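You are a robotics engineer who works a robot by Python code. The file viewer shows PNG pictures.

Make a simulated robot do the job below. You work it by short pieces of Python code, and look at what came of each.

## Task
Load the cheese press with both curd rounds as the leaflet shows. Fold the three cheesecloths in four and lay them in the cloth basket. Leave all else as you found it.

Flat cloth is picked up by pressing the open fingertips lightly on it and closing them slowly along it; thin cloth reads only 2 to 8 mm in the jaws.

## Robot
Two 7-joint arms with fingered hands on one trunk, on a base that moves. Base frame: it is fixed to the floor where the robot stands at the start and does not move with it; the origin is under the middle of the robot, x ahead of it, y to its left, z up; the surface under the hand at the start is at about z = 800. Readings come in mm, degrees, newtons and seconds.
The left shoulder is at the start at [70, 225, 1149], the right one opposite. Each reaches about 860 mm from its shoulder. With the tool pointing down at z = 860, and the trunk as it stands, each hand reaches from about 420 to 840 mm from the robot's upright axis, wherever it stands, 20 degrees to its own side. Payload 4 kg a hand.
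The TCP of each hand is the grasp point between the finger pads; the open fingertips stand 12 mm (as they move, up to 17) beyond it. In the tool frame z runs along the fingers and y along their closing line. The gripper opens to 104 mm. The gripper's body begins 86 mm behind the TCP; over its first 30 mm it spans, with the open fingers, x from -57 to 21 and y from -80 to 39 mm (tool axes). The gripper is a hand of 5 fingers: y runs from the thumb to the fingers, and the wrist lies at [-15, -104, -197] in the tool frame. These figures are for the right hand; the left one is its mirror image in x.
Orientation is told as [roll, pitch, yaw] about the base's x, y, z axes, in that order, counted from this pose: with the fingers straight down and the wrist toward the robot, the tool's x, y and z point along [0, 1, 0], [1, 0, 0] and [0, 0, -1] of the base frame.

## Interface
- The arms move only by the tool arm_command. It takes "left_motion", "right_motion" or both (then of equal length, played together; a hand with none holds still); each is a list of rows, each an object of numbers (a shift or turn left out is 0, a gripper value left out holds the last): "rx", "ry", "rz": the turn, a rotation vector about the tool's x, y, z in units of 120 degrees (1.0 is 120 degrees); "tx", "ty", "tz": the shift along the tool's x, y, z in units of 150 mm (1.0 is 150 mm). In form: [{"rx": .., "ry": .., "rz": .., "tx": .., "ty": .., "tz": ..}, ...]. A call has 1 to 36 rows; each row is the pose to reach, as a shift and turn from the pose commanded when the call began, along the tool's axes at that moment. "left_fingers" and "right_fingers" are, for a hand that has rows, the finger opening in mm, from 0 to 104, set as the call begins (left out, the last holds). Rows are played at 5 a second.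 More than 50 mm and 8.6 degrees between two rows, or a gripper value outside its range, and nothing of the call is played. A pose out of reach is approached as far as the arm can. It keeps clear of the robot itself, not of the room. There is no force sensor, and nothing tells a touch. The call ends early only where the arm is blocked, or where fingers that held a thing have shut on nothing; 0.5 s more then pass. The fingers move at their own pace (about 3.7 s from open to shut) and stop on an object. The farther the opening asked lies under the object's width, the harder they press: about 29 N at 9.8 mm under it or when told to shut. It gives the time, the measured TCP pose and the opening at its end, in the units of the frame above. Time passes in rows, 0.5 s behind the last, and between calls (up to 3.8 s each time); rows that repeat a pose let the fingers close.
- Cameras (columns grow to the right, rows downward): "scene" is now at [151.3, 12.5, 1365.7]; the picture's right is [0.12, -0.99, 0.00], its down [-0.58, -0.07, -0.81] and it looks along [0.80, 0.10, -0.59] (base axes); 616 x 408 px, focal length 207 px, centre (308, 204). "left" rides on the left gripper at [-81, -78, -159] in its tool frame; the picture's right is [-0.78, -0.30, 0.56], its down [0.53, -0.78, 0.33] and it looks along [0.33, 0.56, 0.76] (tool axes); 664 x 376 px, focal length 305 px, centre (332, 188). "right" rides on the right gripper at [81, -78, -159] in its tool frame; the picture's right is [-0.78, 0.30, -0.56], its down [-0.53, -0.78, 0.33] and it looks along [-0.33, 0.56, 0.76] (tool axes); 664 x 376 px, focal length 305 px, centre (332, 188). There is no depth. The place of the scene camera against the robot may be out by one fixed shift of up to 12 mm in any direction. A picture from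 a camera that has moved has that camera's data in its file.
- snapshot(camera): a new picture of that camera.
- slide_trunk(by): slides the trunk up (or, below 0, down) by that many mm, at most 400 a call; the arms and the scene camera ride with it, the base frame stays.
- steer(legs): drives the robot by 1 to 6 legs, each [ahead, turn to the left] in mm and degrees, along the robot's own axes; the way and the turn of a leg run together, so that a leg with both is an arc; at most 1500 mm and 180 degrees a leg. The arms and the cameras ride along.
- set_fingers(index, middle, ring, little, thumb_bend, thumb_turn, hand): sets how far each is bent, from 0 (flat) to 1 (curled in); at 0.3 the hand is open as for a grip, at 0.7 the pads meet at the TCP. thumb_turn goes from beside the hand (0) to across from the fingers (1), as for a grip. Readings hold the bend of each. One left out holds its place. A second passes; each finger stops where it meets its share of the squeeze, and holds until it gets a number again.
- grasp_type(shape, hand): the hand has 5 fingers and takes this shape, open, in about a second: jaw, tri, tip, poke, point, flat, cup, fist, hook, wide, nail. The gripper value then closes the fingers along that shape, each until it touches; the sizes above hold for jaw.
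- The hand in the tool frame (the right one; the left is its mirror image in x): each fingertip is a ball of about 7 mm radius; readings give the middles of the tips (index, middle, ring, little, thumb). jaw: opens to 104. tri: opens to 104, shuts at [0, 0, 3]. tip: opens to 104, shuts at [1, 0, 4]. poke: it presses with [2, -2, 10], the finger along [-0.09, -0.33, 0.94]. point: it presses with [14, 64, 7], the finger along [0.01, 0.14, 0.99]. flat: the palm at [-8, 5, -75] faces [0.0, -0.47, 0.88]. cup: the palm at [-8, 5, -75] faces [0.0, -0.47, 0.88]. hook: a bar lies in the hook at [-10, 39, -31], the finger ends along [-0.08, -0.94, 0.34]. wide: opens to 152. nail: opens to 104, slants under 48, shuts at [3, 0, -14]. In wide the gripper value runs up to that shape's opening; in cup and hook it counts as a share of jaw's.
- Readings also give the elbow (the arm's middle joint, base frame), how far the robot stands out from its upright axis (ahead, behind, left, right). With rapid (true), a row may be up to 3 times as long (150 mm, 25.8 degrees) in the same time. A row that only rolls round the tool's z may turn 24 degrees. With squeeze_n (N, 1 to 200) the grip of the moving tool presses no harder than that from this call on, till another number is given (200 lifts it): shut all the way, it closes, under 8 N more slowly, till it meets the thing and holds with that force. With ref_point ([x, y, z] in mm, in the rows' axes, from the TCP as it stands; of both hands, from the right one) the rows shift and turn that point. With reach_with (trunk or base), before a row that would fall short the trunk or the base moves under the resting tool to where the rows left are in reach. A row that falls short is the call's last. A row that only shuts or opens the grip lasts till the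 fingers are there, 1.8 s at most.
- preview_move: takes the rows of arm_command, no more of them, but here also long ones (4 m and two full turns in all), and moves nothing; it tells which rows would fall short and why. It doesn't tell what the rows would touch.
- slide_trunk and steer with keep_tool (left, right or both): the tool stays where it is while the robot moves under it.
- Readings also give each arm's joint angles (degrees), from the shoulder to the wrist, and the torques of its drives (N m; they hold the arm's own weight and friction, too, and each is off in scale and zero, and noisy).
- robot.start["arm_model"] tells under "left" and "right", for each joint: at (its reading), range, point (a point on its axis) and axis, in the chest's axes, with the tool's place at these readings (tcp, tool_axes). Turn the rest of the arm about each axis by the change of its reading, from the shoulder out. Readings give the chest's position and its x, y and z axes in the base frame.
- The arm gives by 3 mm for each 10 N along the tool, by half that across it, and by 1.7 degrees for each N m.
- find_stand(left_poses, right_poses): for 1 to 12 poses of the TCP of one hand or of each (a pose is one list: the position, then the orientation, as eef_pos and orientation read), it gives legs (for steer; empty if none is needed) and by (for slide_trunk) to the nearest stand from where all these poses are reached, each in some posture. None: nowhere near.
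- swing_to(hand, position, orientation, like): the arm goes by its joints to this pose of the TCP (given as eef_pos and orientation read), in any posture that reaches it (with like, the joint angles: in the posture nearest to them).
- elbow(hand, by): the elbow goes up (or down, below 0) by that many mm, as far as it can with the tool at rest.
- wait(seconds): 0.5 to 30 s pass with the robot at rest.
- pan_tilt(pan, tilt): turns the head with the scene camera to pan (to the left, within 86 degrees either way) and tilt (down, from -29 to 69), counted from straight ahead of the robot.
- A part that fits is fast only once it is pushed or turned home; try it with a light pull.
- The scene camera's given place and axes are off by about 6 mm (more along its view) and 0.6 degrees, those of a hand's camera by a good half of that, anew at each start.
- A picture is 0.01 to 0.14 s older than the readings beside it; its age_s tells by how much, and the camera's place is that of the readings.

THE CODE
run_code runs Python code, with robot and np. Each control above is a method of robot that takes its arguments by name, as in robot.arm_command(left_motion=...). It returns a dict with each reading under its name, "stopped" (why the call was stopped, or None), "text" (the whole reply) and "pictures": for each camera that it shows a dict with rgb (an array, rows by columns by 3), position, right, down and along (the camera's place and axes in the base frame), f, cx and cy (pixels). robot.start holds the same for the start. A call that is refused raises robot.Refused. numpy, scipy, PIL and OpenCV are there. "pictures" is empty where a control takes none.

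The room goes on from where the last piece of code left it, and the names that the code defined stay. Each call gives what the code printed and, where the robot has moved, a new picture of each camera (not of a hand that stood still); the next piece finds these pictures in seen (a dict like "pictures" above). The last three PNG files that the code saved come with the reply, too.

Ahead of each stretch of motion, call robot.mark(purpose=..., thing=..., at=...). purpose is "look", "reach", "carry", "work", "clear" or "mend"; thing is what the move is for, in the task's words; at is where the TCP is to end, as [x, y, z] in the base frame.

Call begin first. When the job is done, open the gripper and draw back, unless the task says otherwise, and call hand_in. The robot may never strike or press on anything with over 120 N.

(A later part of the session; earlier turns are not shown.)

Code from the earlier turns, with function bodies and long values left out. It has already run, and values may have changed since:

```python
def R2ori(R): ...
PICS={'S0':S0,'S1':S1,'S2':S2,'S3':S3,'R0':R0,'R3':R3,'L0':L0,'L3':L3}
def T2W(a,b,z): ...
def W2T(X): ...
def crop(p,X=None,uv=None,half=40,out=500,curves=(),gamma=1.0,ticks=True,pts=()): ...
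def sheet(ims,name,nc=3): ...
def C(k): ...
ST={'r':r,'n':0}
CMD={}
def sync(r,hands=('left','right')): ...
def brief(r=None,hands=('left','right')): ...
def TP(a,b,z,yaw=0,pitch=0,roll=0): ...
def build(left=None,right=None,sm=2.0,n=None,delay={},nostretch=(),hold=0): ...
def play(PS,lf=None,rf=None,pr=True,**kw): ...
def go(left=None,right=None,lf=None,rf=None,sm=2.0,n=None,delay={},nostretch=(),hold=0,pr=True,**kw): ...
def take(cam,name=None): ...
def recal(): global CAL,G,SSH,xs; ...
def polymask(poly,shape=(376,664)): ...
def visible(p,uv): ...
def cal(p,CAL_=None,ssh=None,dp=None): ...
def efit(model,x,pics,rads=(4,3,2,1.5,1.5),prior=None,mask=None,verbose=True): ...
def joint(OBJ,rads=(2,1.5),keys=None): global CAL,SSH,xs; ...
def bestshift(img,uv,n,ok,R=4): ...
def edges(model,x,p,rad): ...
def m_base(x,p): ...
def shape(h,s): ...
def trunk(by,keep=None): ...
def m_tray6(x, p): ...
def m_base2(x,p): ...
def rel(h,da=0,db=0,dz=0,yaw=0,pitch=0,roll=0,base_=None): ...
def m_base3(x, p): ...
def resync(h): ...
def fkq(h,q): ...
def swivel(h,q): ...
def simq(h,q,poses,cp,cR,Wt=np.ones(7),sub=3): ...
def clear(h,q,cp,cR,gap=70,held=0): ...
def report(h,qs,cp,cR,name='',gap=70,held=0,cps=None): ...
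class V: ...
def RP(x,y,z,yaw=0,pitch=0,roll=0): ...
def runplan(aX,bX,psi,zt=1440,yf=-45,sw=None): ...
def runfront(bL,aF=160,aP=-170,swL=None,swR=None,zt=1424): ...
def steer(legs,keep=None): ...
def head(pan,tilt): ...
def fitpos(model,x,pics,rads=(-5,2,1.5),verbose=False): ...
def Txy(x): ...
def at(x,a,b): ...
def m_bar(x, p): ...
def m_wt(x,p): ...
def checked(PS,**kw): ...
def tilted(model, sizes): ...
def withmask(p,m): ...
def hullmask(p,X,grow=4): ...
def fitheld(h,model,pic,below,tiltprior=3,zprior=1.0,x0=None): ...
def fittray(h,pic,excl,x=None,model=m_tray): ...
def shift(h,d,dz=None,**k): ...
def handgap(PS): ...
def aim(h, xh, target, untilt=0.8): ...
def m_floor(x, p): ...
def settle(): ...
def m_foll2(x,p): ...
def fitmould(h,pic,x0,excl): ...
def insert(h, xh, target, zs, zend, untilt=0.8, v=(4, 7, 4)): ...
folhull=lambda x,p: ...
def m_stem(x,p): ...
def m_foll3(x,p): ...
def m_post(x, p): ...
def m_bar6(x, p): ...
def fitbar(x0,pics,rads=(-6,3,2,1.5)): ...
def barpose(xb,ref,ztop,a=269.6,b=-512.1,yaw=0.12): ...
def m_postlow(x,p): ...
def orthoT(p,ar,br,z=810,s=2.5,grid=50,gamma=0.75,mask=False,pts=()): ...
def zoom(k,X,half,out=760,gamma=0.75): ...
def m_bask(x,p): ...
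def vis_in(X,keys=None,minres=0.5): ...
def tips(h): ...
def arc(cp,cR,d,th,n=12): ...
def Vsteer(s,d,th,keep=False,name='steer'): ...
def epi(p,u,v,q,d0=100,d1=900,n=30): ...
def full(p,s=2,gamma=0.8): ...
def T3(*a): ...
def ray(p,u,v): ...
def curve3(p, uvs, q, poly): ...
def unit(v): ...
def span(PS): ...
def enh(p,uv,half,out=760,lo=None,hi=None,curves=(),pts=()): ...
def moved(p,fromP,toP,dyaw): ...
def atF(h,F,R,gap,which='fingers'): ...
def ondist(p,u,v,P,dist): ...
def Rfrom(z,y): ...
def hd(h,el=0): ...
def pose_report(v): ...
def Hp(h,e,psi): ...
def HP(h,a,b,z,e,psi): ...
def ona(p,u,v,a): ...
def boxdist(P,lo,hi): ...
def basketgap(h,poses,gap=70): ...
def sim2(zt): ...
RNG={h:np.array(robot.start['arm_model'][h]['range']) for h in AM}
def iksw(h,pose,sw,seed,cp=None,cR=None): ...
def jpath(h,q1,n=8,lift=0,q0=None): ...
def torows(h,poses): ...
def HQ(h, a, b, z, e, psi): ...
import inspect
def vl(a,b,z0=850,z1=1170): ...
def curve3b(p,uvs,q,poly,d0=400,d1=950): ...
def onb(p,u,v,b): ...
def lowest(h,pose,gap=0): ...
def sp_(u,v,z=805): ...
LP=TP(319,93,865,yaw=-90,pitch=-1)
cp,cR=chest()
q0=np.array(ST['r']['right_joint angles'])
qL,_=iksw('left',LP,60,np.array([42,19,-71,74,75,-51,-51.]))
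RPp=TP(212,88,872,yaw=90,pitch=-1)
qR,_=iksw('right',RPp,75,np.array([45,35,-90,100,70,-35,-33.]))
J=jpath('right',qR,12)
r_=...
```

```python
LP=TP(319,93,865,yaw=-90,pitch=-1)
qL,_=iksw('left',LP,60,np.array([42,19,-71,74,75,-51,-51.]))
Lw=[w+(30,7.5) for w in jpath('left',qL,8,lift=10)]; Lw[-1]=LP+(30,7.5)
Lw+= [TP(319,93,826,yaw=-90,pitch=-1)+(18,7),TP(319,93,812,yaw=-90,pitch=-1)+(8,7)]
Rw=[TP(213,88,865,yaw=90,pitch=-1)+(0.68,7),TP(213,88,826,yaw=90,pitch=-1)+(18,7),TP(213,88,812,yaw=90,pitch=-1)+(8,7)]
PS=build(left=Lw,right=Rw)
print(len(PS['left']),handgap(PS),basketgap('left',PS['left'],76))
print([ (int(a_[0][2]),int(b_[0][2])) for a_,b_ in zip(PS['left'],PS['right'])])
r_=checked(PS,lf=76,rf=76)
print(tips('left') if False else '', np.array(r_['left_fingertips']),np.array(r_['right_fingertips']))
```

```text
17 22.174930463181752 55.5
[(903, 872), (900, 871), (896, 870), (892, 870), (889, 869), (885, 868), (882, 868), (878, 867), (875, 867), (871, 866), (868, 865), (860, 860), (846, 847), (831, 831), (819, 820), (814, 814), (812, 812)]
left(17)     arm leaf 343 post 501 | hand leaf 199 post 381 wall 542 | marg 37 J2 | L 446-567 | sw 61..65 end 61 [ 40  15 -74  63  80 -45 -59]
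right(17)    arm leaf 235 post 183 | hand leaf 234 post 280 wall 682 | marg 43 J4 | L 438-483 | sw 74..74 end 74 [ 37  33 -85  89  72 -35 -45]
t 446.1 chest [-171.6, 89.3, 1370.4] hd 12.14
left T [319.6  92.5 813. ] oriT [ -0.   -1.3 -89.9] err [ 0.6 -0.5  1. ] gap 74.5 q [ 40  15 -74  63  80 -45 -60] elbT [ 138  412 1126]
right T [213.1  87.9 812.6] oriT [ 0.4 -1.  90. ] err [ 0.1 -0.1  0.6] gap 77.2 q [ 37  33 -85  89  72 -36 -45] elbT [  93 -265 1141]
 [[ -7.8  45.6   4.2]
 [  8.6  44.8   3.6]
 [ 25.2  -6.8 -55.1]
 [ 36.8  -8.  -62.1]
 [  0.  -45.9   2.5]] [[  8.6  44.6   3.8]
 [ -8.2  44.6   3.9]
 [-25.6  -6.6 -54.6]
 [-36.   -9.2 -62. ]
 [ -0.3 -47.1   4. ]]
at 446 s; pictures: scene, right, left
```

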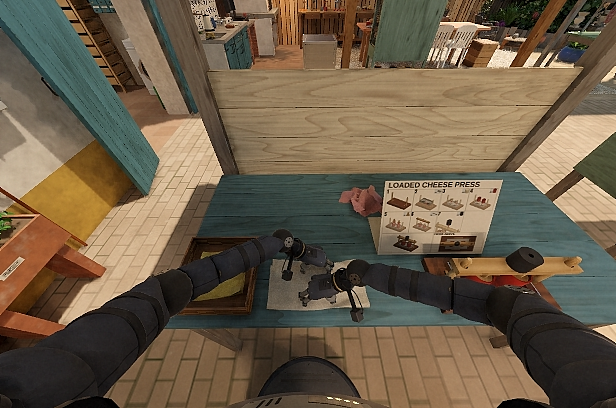

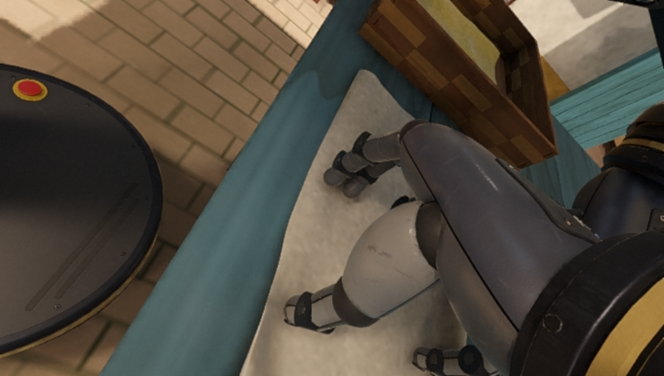

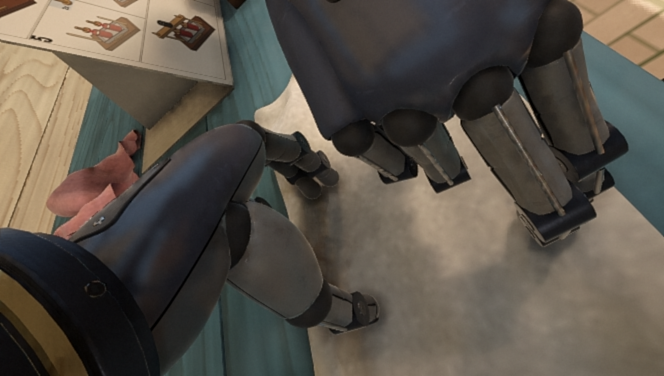

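```python
PS={h:[CMD[h]]*14 for h in ('left','right')}
r_=play(PS,lf=0,rf=0,squeeze_n=15)
print(np.array(r_['left_fingertips']),np.array(r_['right_fingertips']))
```

```text
t 452.1 chest [-172.2, 89.1, 1370.4] hd 12.14
left T [318.6  92.2 814.1] oriT [ -0.1  -1.3 -89.9] err [-0.4 -0.8  2.1] gap 0.0 q [ 40  15 -74  63  80 -45 -59] elbT [ 138  412 1126]
right T [214.4  88.  814. ] oriT [ 0.1 -1.1 90. ] err [ 1.4 -0.   2. ] gap 0.0 q [ 37  33 -85  90  72 -36 -45] elbT [  93 -265 1142]
[[ -7.5   3.6   3.5]
 [  9.9   0.5   4.4]
 [ 24.5  -4.4 -65.6]
 [ 36.7  -5.1 -70.3]
 [ -0.5 -10.1   4.3]] [[  7.    1.7   2.7]
 [ -8.9   1.1   5.3]
 [-25.3  -3.8 -65.9]
 [-37.   -5.4 -70.2]
 [ -1.1 -14.1   3.7]]
at 452 s; pictures: scene, right, left
```

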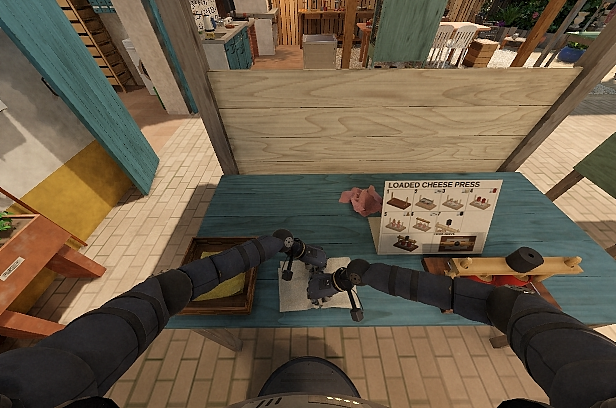

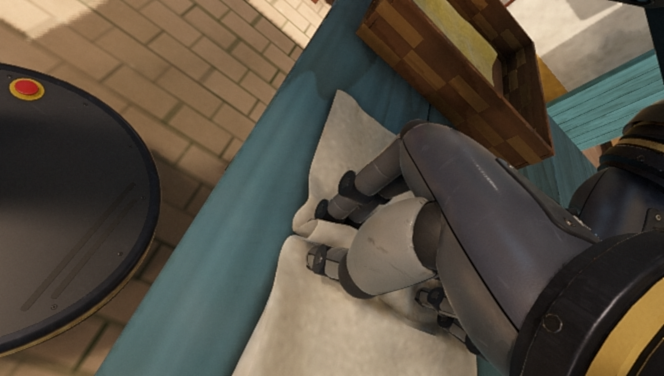

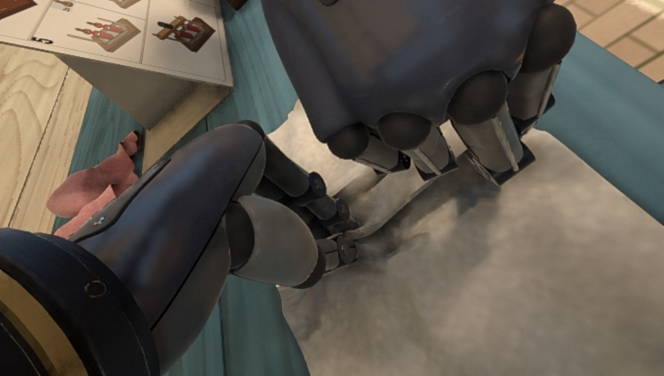

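```python
l=take('left','L107'); rr=take('right','R107')
robot.mark(purpose='work',thing='white cheesecloth: lift by its middle line so the halves close',at=[float(x) for x in T2W(337,110,1025)])
PS=build(left=[TP(321,94,850,yaw=-90,pitch=-1)+(12,6),TP(325,98,905,yaw=-90,pitch=-1)+(22,6)],right=[TP(215,90,850,yaw=90,pitch=-2)+(12,6),TP(219,94,905,yaw=90,pitch=-4)+(22,6)])
r_=checked(PS)
print(np.array(r_['left_fingertips']),np.array(r_['right_fingertips']))
```

```text
left(8)      arm leaf 344 post 502 | hand leaf 199 post 381 wall 570 | marg 37 J2 | L 516-565 | sw 61..63 end 63 [ 46  21 -73  80  77 -52 -45]
right(8)     arm leaf 236 post 183 | hand leaf 235 post 280 wall 676 | marg 39 J4 | L 425-481 | sw 73..74 end 73 [ 42  39 -82 104  71 -42 -36]
t 454.3 chest [-171.4, 89.4, 1370.7] hd 12.14
left T [325.3  98.4 905.3] oriT [  0.   -1.3 -89.8] err [0.3 0.4 0.3] gap 0.0 q [ 46  22 -74  80  77 -51 -45] elbT [ 157  452 1159]
right T [219.5  93.8 904.8] oriT [-0.  -3.7 90. ] err [ 0.5 -0.2 -0.2] gap 0.0 q [ 42  38 -81 104  71 -42 -36] elbT [ 100 -292 1171]
[[ -7.5   3.6   3.5]
 [  9.2   1.1   3.8]
 [ 24.5  -4.4 -65.6]
 [ 36.7  -5.1 -70.3]
 [ -1.2 -10.    4.6]] [[  8.7  -0.6   2.9]
 [ -8.9   1.1   5.3]
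 [-25.3  -3.8 -65.9]
 [-37.   -5.4 -70.2]
 [ -1.1 -14.1   3.7]]
at 454 s; pictures: scene, right, left
```

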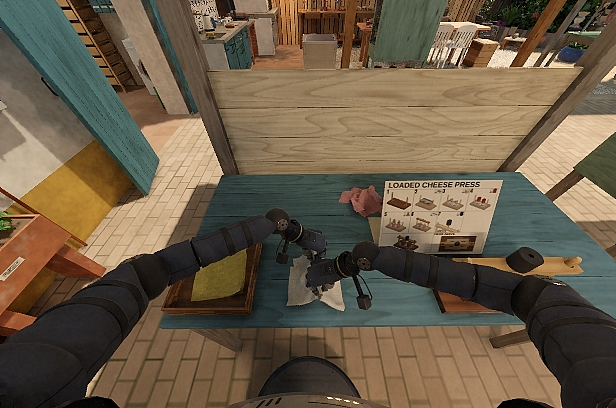

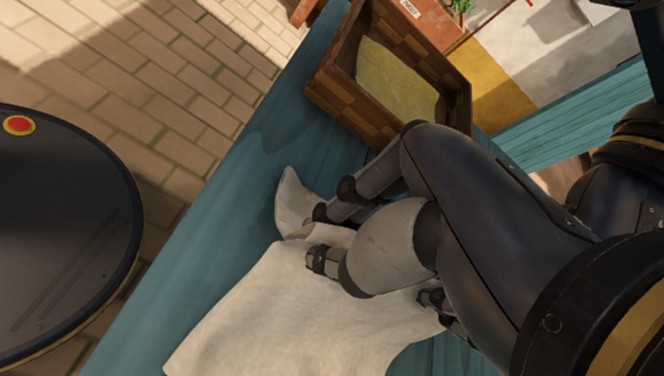

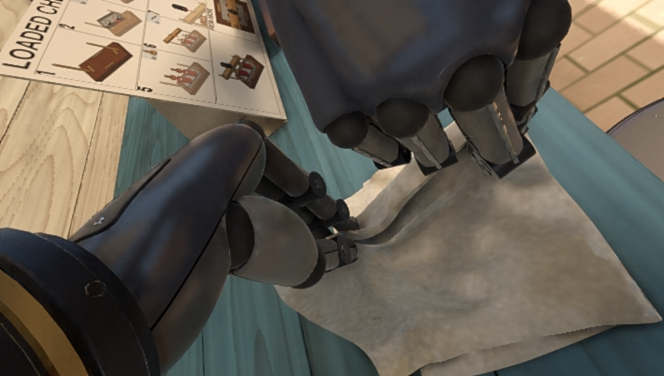

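```python
s=take('scene','S108'); l=take('left','L108'); rr=take('right','R108')
im=full(s,10,0.8).crop((265*10,235*10,375*10,325*10)); im.save('s.png'); full(l,2,0.65).save('l.png'); full(rr,2,0.7).save('r.png')
```

```text
at 454 s; pictures: s.png, l.png, r.png
```

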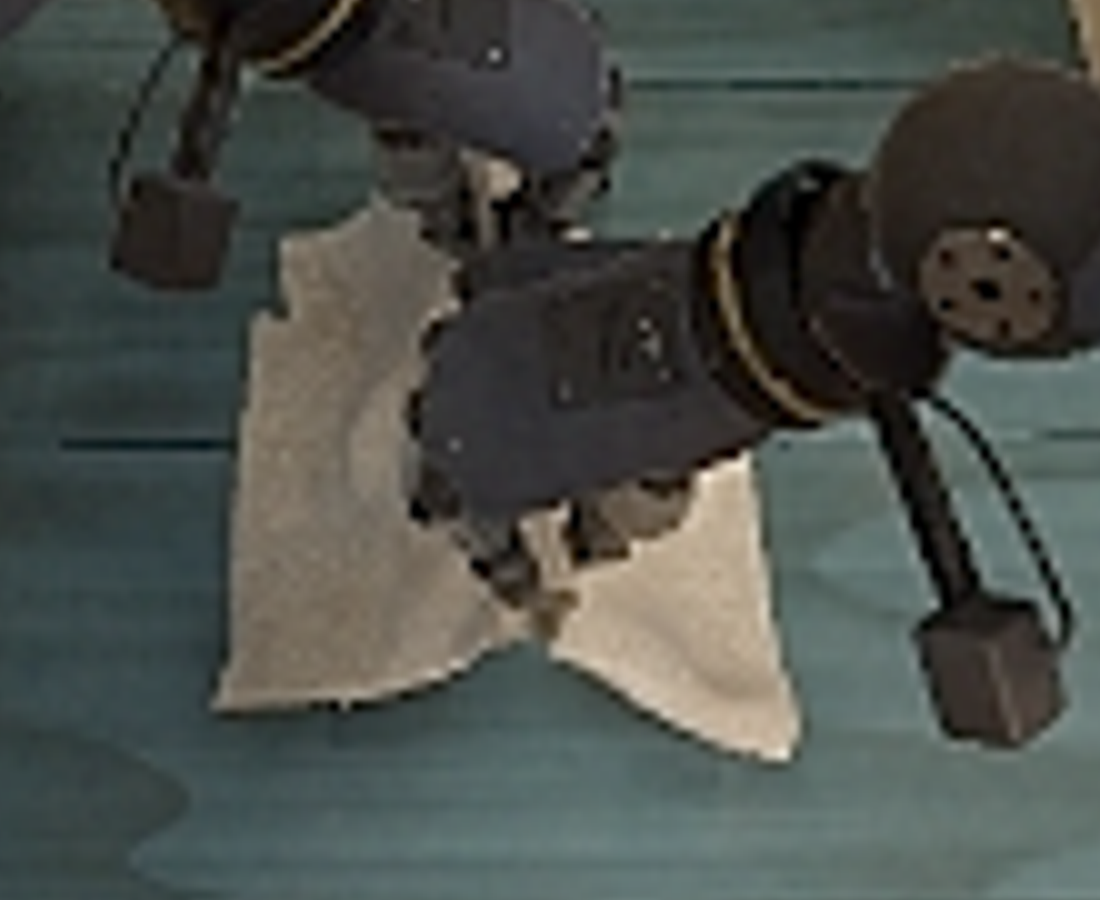

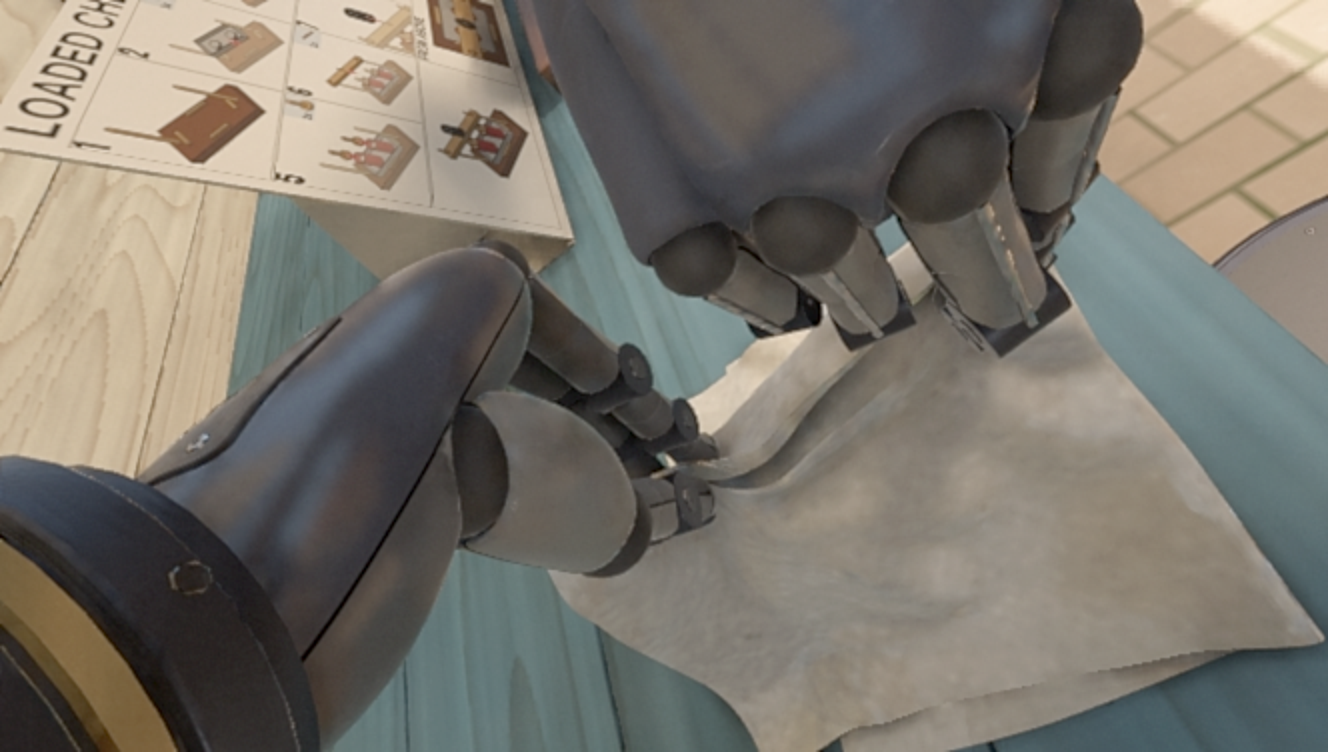

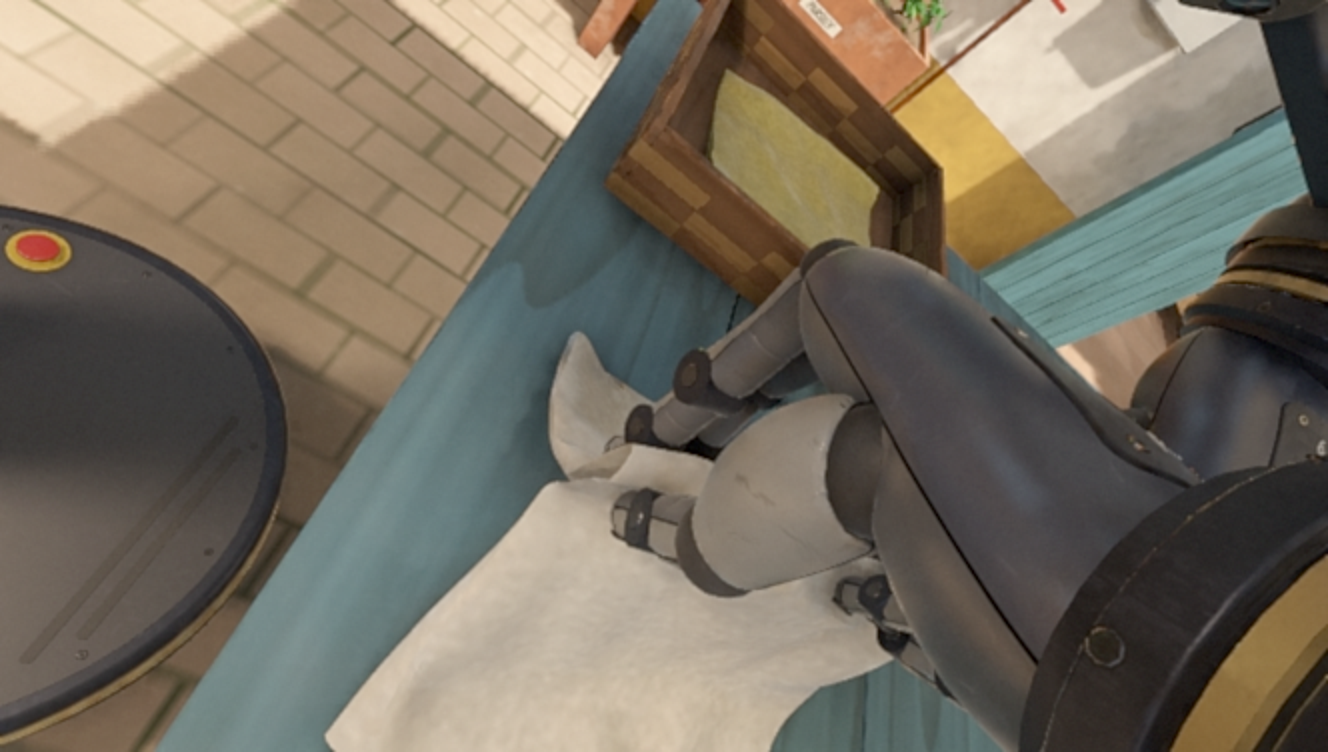

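```python
PS=build(left=[TP(337,112,1025,yaw=-90,pitch=-1)+(24,6)],right=[TP(231,108,1025,yaw=90,pitch=-10)+(24,6)])
print(handgap(PS),span(PS))
r_=checked(PS)
```

```text
21.00077182751327 [106. 106. 106. 106. 106. 106. 106. 106.]
left(8)      arm leaf 368 post 519 | hand leaf 219 post 387 wall 558 | marg 44 J2 | L 470-512 | sw 64..65 end 65 [ 56  27 -69  93  81 -62 -35]
right(8)     arm leaf 270 post 190 | hand leaf 269 post 291 wall 664 | marg 28 J4 | L 374-422 | sw 72..73 end 72 [ 49  42 -74 116  79 -48 -30]
t 456.5 chest [-171.4, 89.4, 1371.5] hd 12.14
left T [ 337.3  112.3 1025.6] oriT [ -0.   -1.3 -89.9] err [0.3 0.3 0.6] gap 0.0 q [ 56  27 -70  93  81 -62 -35] elbT [ 180  480 1208]
right T [ 232.1  107.6 1024.6] oriT [ 0.2 -9.7 89.8] err [ 1.1 -0.4 -0.4] gap 0.0 q [ 50  42 -75 116  80 -48 -30] elbT [ 117 -311 1210]
at 457 s; pictures: scene, right, left
```

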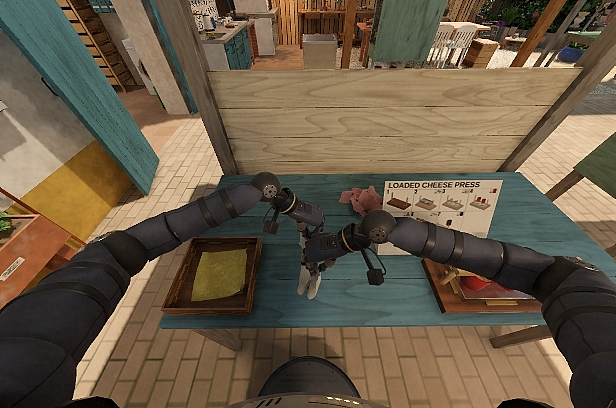

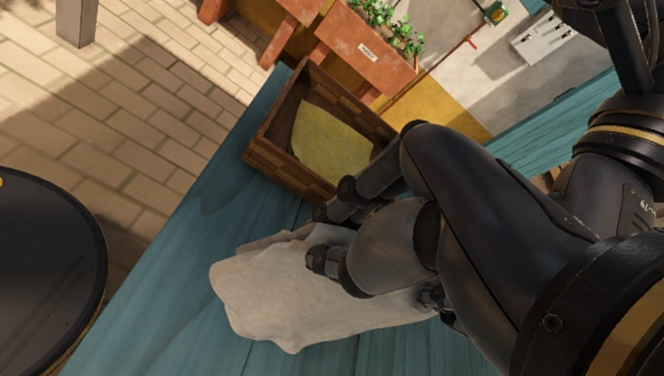

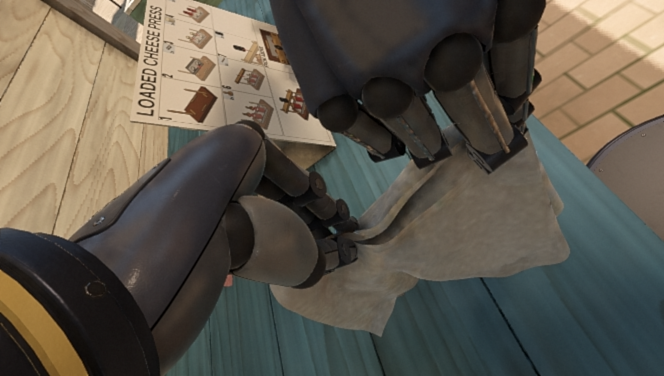

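```python
s=take('scene','S109'); l=take('left','L109'); rr=take('right','R109')
im=full(s,6,0.8).crop((165*6,195*6,385*6,335*6)); im.save('s.png'); full(l,2,0.65).save('l.png'); full(rr,2,0.7).save('r.png')
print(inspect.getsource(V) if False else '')
```

```text
at 457 s; pictures: s.png, l.png, r.png
```

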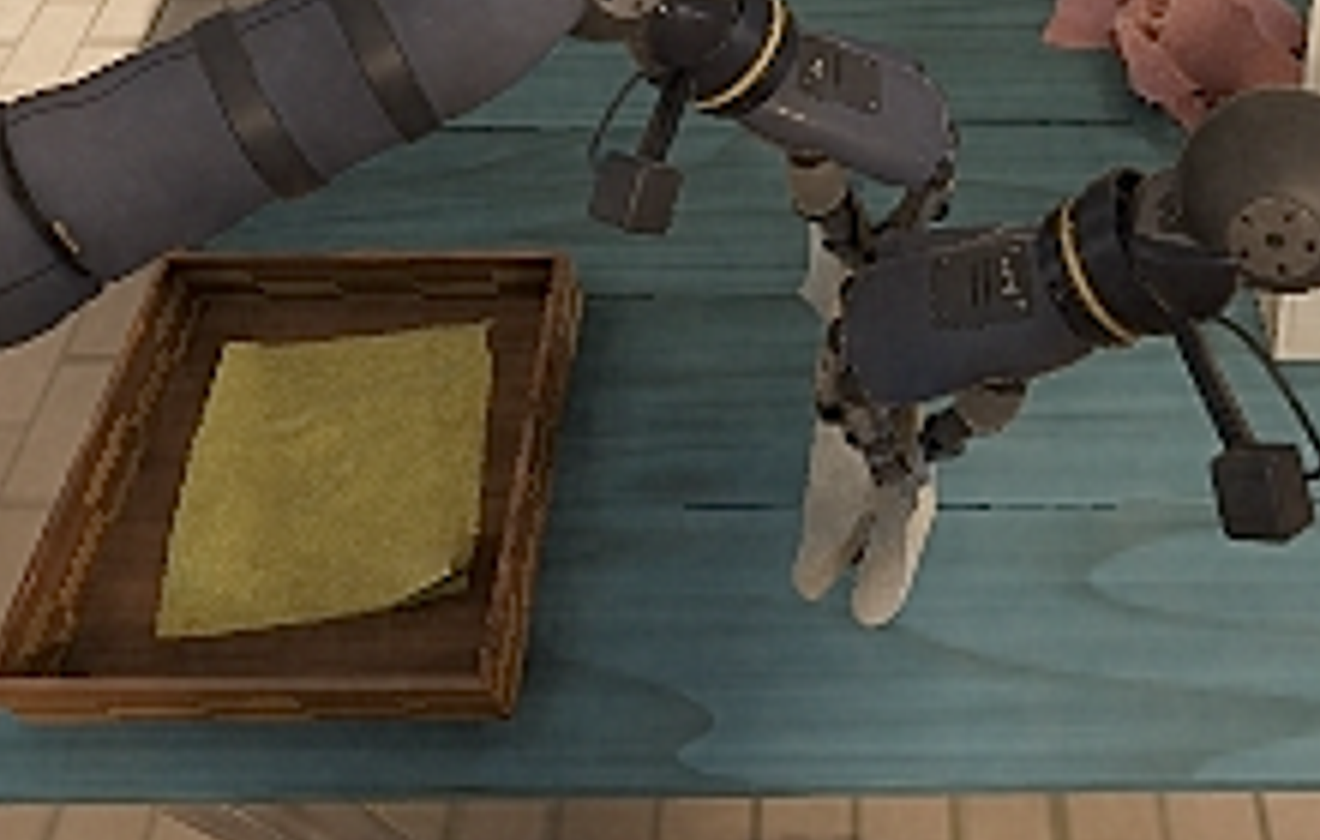

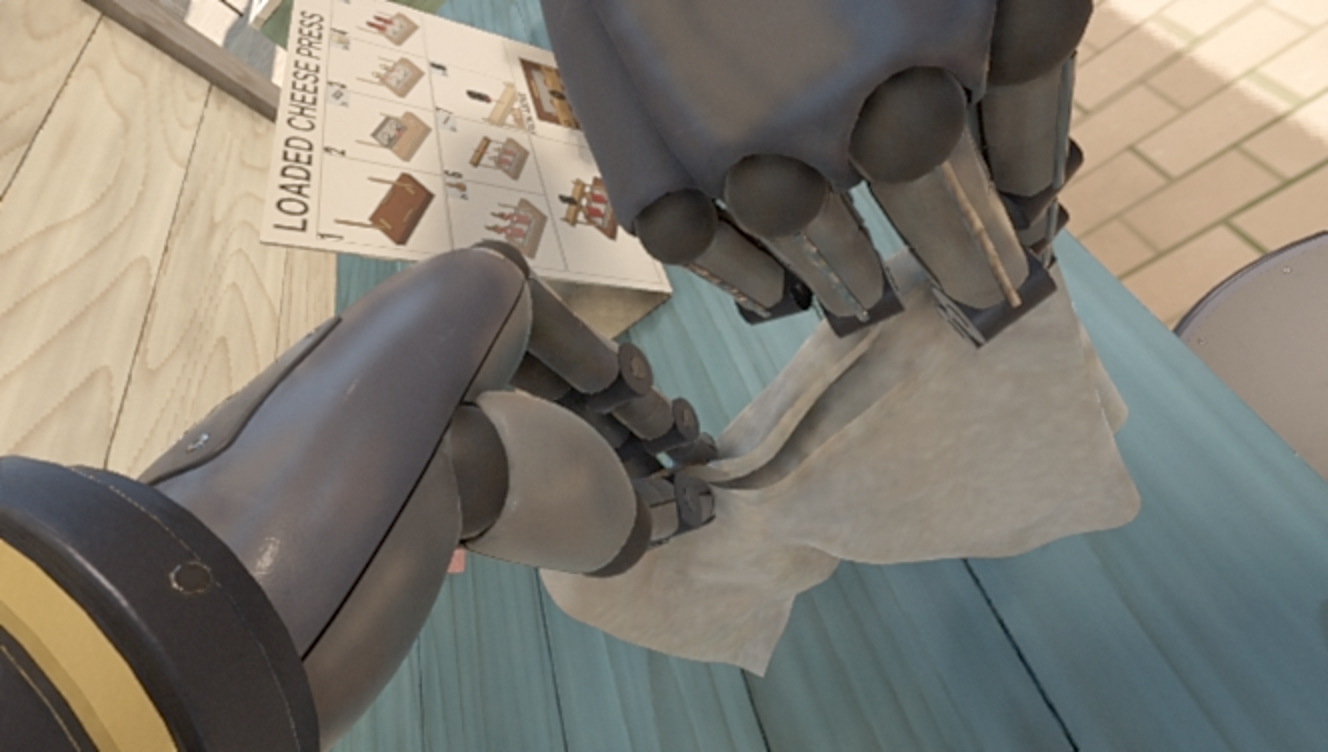

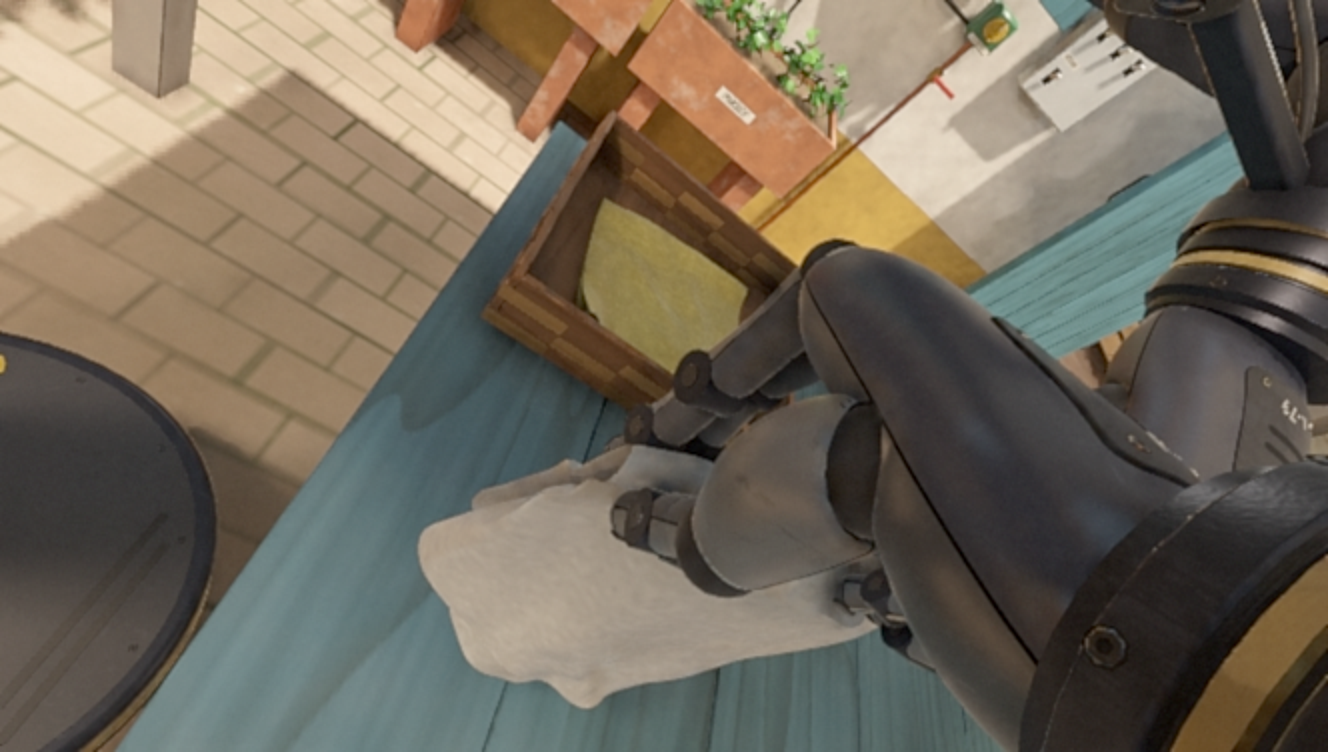

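```python
def S_(u,v): return (s,165+u/6,195+v/6)
print('near bottom, left half',T3(S_(815,600),(l,568,255)))
print('near bottom, right half',T3(S_(870,625),(rr,211,272)),T3(S_(870,625),(l,563,208)))
print('far bottom left half',T3(S_(800,290),(l,381.5,338.5)))
print('yellow corners',T3(S_(157,637),(rr,302.5,100)),T3(S_(226,343),(rr,373.5,144)))
for uv in [(295,354),(237,333),(211,272)]: 
    print(uv,[onb(rr,*uv,b).round() for b in (85,105)])
print([k for k in PICS if k[1:] in('88','89','90','91')])
a_=full(C('R89'),1.2,0.7); b_=full(C('L89'),1.2,0.7) if 'L89' in PICS else a_
sheet([a_,b_],'a.png',2)
```

```text
near bottom, left half (array([220.  , 148.41, 859.74]), np.float64(3.0))
near bottom, right half (array([204.01, 116.39, 871.99]), np.float64(0.1)) (array([202.08, 117.54, 876.01]), np.float64(1.7))
far bottom left half (array([391.36, 157.48, 898.38]), np.float64(0.8))
yellow corners (array([219.78, 525.64, 811.45]), np.float64(0.2)) (array([401.15, 542.35, 822.58]), np.float64(0.0))
(295, 354) [array([325.,  85., 851.]), array([366., 105., 775.])]
(237, 333) [array([261.,  85., 840.]), array([286., 105., 762.])]
(211, 272) [array([190.,  85., 953.]), array([199., 105., 901.])]
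['S88', 'L88', 'R88', 'S89', 'L89', 'R89', 'S90', 'L90', 'R90', 'S91', 'L91', 'R91']
at 457 s; pictures: a.png
```

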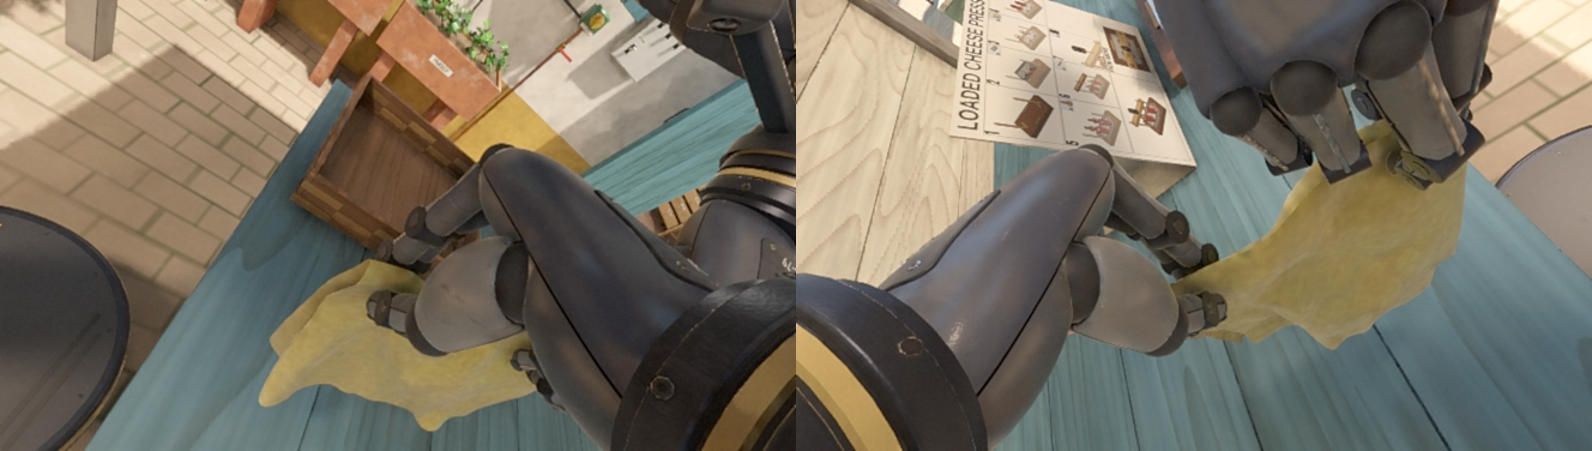

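```python
def laypath(aL,aR,pts):
    return ([TP(aL,b+2,z,yaw=-90,pitch=pl) for b,z,pl,pr_ in pts],[TP(aR,b-2,z,yaw=90,pitch=pr_) for b,z,pl,pr_ in pts])
pts=[(532,1030,0,-10),(534,972,0,-10),(482,950,4,-10),(384,840,10,-12)]
Lw,Rw=laypath(352,246,pts)
for d,th in [(110,25),(130,32),(160,38)]:
    print('---',d,th)
    for h,w in(('left',Lw),('right',Rw)):
        v=V(h); v.trunk(1296,keep=True); v.steer(d,th); v.go([w[0]],h+' over'); v.go(w[1:],h+' lay'); pose_report(v)
PS={'left':Lw,'right':Rw}; print(handgap(PS),basketgap('left',Lw,0),basketgap('right',Rw,0),basketgap('left',Lw[-1:],36),basketgap('right',Rw[-1:],36))
```

```text
--- 110 25
trunk        arm leaf 408 post 567 | hand leaf 256 post 409 wall 558 | marg 46 J4 | L 452-470 | sw 65..66 end 65 [ 63  28 -67  98  85 -68 -29]
steer        arm leaf 408 post 567 | hand leaf 256 post 409 wall 481 | marg 46 J4 | L 452-452 | sw 65 [ 63  28 -67  98  85 -68 -29] axis [-41. 148.] tcp [ 404.  341. 1026.]
left over (7) arm leaf 612 post 792 | hand leaf 467 post 658 wall 485 | marg 23 J6 | L 453-511 | sw 66..69 end 69 [ 64  42 -61  81 106 -91 -78]
left lay (8) arm leaf 583 post 759 | hand leaf 479 post 669 wall 543 | marg 24 J6 | L 495-515 | sw 69..70 end 69 [ 51  26 -75  83  80 -69 -66]
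      elbow [  96.  596. 1106.] wrist [ 367.  455. 1052.]
trunk        arm leaf 305 post 158 | hand leaf 306 post 331 wall 662 | marg 22 J4 | L 348-375 | sw 72..72 end 72 [ 57  43 -71 121  84 -54 -22]
steer        arm leaf 124 post 131 | hand leaf 293 post 331 wall 528 | marg 22 J4 | L 348-348 | sw 72 [ 57  43 -71 121  84 -54 -22] axis [-41. 148.] tcp [ 311.  293. 1025.]
right over (8) arm leaf 122 post 249 | hand leaf 360 post 516 wall 533 | marg 22 J2 | L 349-454 | sw 58..71 end 58 [ 59  -1 -76  97  40 -63  26]
right lay (8) arm leaf 145 post 238 | hand leaf 405 post 536 wall 648 | marg 22 J2 | L 415-460 | sw 57..58 end 58 [ 37  25 -86 106  19 -40  25]
      elbow [ 334.  -61. 1049.] wrist [ 261.  239. 1011.]
--- 130 32
trunk        arm leaf 408 post 567 | hand leaf 256 post 409 wall 558 | marg 46 J4 | L 452-470 | sw 65..66 end 65 [ 63  28 -67  98  85 -68 -29]
steer        arm leaf 408 post 567 | hand leaf 256 post 409 wall 488 | marg 46 J4 | L 452-452 | sw 65 [ 63  28 -67  98  85 -68 -29] axis [-24. 159.] tcp [ 394.  405. 1026.]
left over (7) arm leaf 671 post 809 | hand leaf 529 post 718 wall 492 | marg 23 J6 | L 455-518 | sw 65..67 end 67 [ 66  33 -63  79 104 -92 -78]
left lay (8) arm leaf 583 post 759 | hand leaf 479 post 669 wall 543 | marg 24 J6 | L 503-522 | sw 66..68 end 66 [ 52  18 -78  81  79 -71 -66]
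      elbow [  93.  591. 1102.] wrist [ 367.  455. 1052.]
trunk        arm leaf 305 post 158 | hand leaf 306 post 331 wall 662 | marg 22 J4 | L 348-375 | sw 72..72 end 72 [ 57  43 -71 121  84 -54 -22]
steer        arm leaf 113 post 131 | hand leaf 295 post 331 wall 517 | marg 22 J4 | L 348-348 | sw 72 [ 57  43 -71 121  84 -54 -22] axis [-24. 159.] tcp [ 307.  346. 1025.]
right over (7) arm leaf 116 post 318 | hand leaf 409 post 563 wall 524 | marg 22 J4 | L 348-413 | sw 57..71 end 57 [ 57   7 -74 107  36 -68  33]
right lay (8) arm leaf 126 post 256 | hand leaf 405 post 536 wall 648 | marg 29 J4 | L 381-420 | sw 56..57 end 57 [ 32  32 -84 113  10 -42  34]
      elbow [ 367.  -51. 1050.] wrist [ 261.  239. 1011.]
--- 160 38
trunk        arm leaf 408 post 567 | hand leaf 256 post 409 wall 558 | marg 46 J4 | L 452-470 | sw 65..66 end 65 [ 63  28 -67  98  85 -68 -29]
steer        arm leaf 408 post 567 | hand leaf 256 post 409 wall 484 | marg 46 J4 | L 452-452 | sw 65 [ 63  28 -67  98  85 -68 -29] axis [  2. 175.] tcp [ 391.  463. 1026.]
left over (7) arm leaf 721 post 815 | hand leaf 584 post 774 wall 493 | marg 23 J6 | L 455-512 | sw 65..66 end 66 [ 67  27 -65  81 104 -92 -76]
left lay (8) arm leaf 583 post 759 | hand leaf 479 post 669 wall 543 | marg 24 J6 | L 499-516 | sw 65..67 end 65 [ 52  13 -81  81  78 -71 -65]
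      elbow [  94.  596. 1098.] wrist [ 367.  455. 1052.]
trunk        arm leaf 305 post 158 | hand leaf 306 post 331 wall 662 | marg 22 J4 | L 348-375 | sw 72..72 end 72 [ 57  43 -71 121  84 -54 -22]
steer        arm leaf 110 post 131 | hand leaf 294 post 331 wall 503 | marg 22 J4 | L 348-348 | sw 72 [ 57  43 -71 121  84 -54 -22] axis [  2. 175.] tcp [ 311.  395. 1025.]
right over (7) arm leaf 143 post 380 | hand leaf 454 post 607 wall 510 | marg 21 J4 | L 343-371 | sw 56..71 end 56 [ 54  13 -74 116  30 -73  39]
right lay (8) arm leaf 114 post 285 | hand leaf 405 post 536 wall 648 | marg 22 J4 | L 346-379 | sw 55..56 end 56 [ 26  38 -84 120  -2 -45  44]
      elbow [ 405.  -34. 1052.] wrist [ 261.  239. 1011.]
21.011325637794613 37.9 36.4 24.0 19.3
at 457 s; pictures: none, as the robot has not moved
```

```python
robot.mark(purpose='carry',thing='white cheesecloth, folded in four: into the cloth basket',at=[float(x) for x in T2W(352,386,840)])
go(left=[TP(339,115,1052,yaw=-90,pitch=-1)+(14,6)],right=[TP(233,111,1052,yaw=90,pitch=-10)+(14,6)],sm=1.0,pr=False)
steer([[130,32]])
settle()
```

```text
t 460.6 chest [-57.6, 149.6, 1371.4] hd 43.38
left T [ 397.8  402.4 1052.1] oriT [ -0.1  -1.3 -58.7] err [0. 0. 0.] gap 0.0 q [ 58  28 -68  94  82 -64 -33] elbT [  74  637 1219]
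right T [ 310.6  344.5 1051.5] oriT [  0.2  -9.7 121.2] err [0. 0. 0.] gap 0.0 q [ 52  42 -73 117  81 -50 -27] elbT [ 436  -73 1219]
axis T [ -23.2  158.6 1371.4] hdT 30.63 [-59.2, 146.3, 43.6]
left settled by [-0.7 -0.6  0.3]; right settled by [-0.7 -1.1  0.3];
at 461 s; pictures: scene, right, left
```

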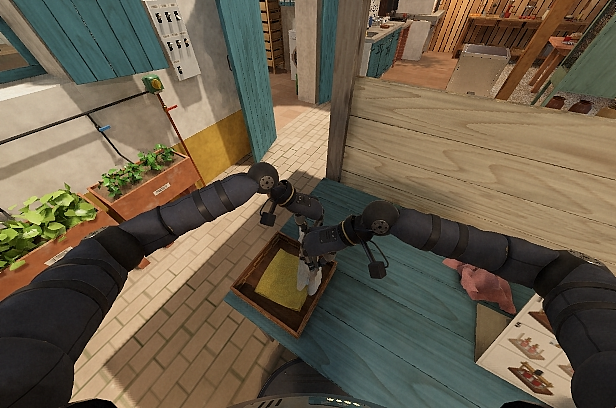

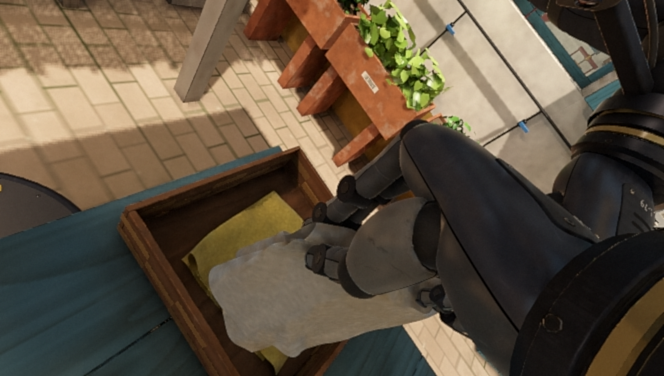

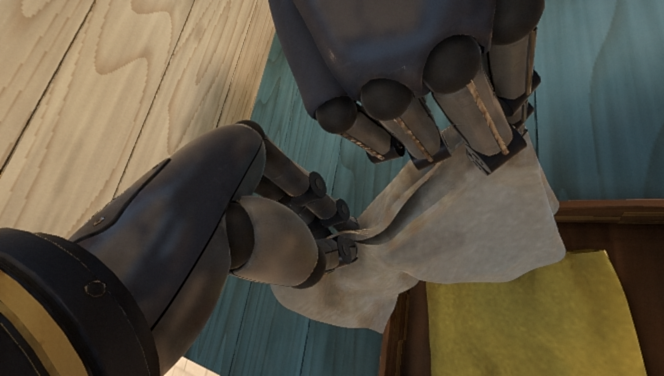

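```python
pts=[(528,1045,0,-10),(532,975,0,-10),(480,952,4,-10),(384,842,10,-12)]
Lw,Rw=laypath(352,246,pts)
for h,w in(('left',Lw),('right',Rw)):
    v=V(h); v.go([w[0]],h+' over'); v.go(w[1:],h+' lay'); pose_report(v)
PS=build(left=[Lw[0]+(22,5)],right=[Rw[0]+(22,5)]); print(len(PS['left']),span(PS),handgap(PS))
```

```text
left over (7) arm leaf 673 post 837 | hand leaf 528 post 719 wall 488 | marg 28 J6 | L 466-524 | sw 66..69 end 69 [ 61  33 -65  77 102 -87 -82]
left lay (9) arm leaf 583 post 759 | hand leaf 479 post 669 wall 542 | marg 28 J6 | L 527-549 | sw 66..70 end 66 [ 47  15 -80  69  78 -64 -75]
      elbow [  94.  567. 1153.] wrist [ 367.  455. 1054.]
right over (7) arm leaf 154 post 335 | hand leaf 415 post 571 wall 522 | marg 26 J4 | L 367-430 | sw 50..71 end 50 [ 47   7 -74 103  29 -63  27]
right lay (9) arm leaf 176 post 255 | hand leaf 406 post 536 wall 648 | marg 29 J2 | L 430-450 | sw 49..51 end 51 [ 23  28 -80 100   7 -32  27]
      elbow [ 325.  -54. 1095.] wrist [ 261.  239. 1013.]
11 [105. 104. 102. 102. 102. 102. 102. 103. 104. 106. 106.] 16.28065771432513
at 461 s; pictures: none, as the robot has not moved
```

```python
r_=checked(PS)
```

```text
left(11)     arm leaf 669 post 837 | hand leaf 525 post 716 wall 488 | marg 28 J6 | L 464-524 | sw 66..69 end 69 [ 61  33 -65  77 102 -87 -82]
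right(11)    arm leaf 154 post 333 | hand leaf 411 post 565 wall 520 | marg 26 J4 | L 366-430 | sw 50..71 end 50 [ 47   7 -74 103  29 -63  27]
t 467.7 chest [-58.2, 148.4, 1371.5] hd 43.40
left T [ 351.2  529.8 1044.8] oriT [ -0.1  -0.1 -89.6] err [-0.8 -0.2 -0.2] gap 0.0 q [ 60  33 -64  77 101 -87 -82] elbT [  56  657 1237]
right T [ 246.3  526.7 1044.9] oriT [ -0.2 -10.   90.2] err [ 0.3  0.7 -0.1] gap 0.0 q [ 47   7 -74 102  29 -63  26] elbT [ 370  108 1149]
at 468 s; pictures: scene, right, left
```

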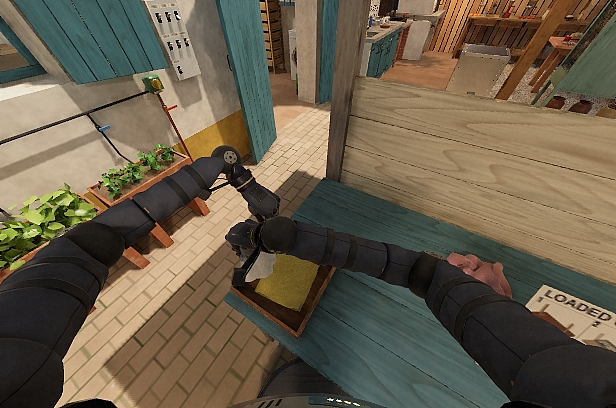

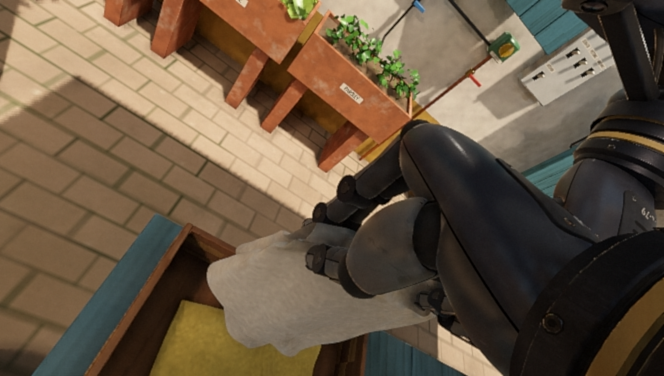

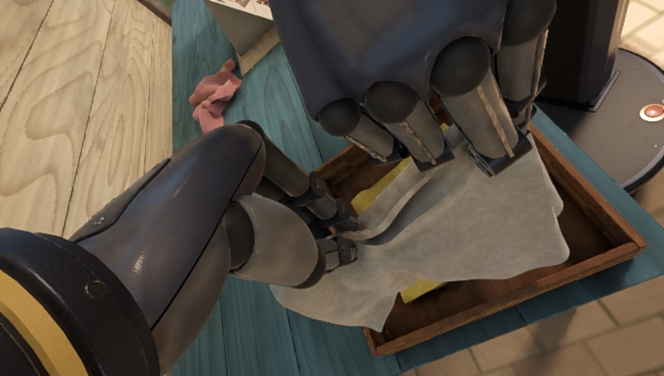

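```python
s=take('scene','S110'); l=take('left','L110'); rr=take('right','R110')
rim=[T2W(a,b,858) for a,b in [(176,310),(448,310),(448,582),(176,582),(176,310)]]
yel=[T2W(a,b,815) for a,b in [(222,526),(401,542),(420,360),(240,360),(222,526)]]
crop(s,uv=(275,265),half=65,out=900,gamma=0.8,curves=[rim,yel]).save('s.png'); full(l,2,0.65).save('l.png'); full(rr,2,0.7).save('r.png')
```

```text
at 468 s; pictures: s.png, l.png, r.png
```

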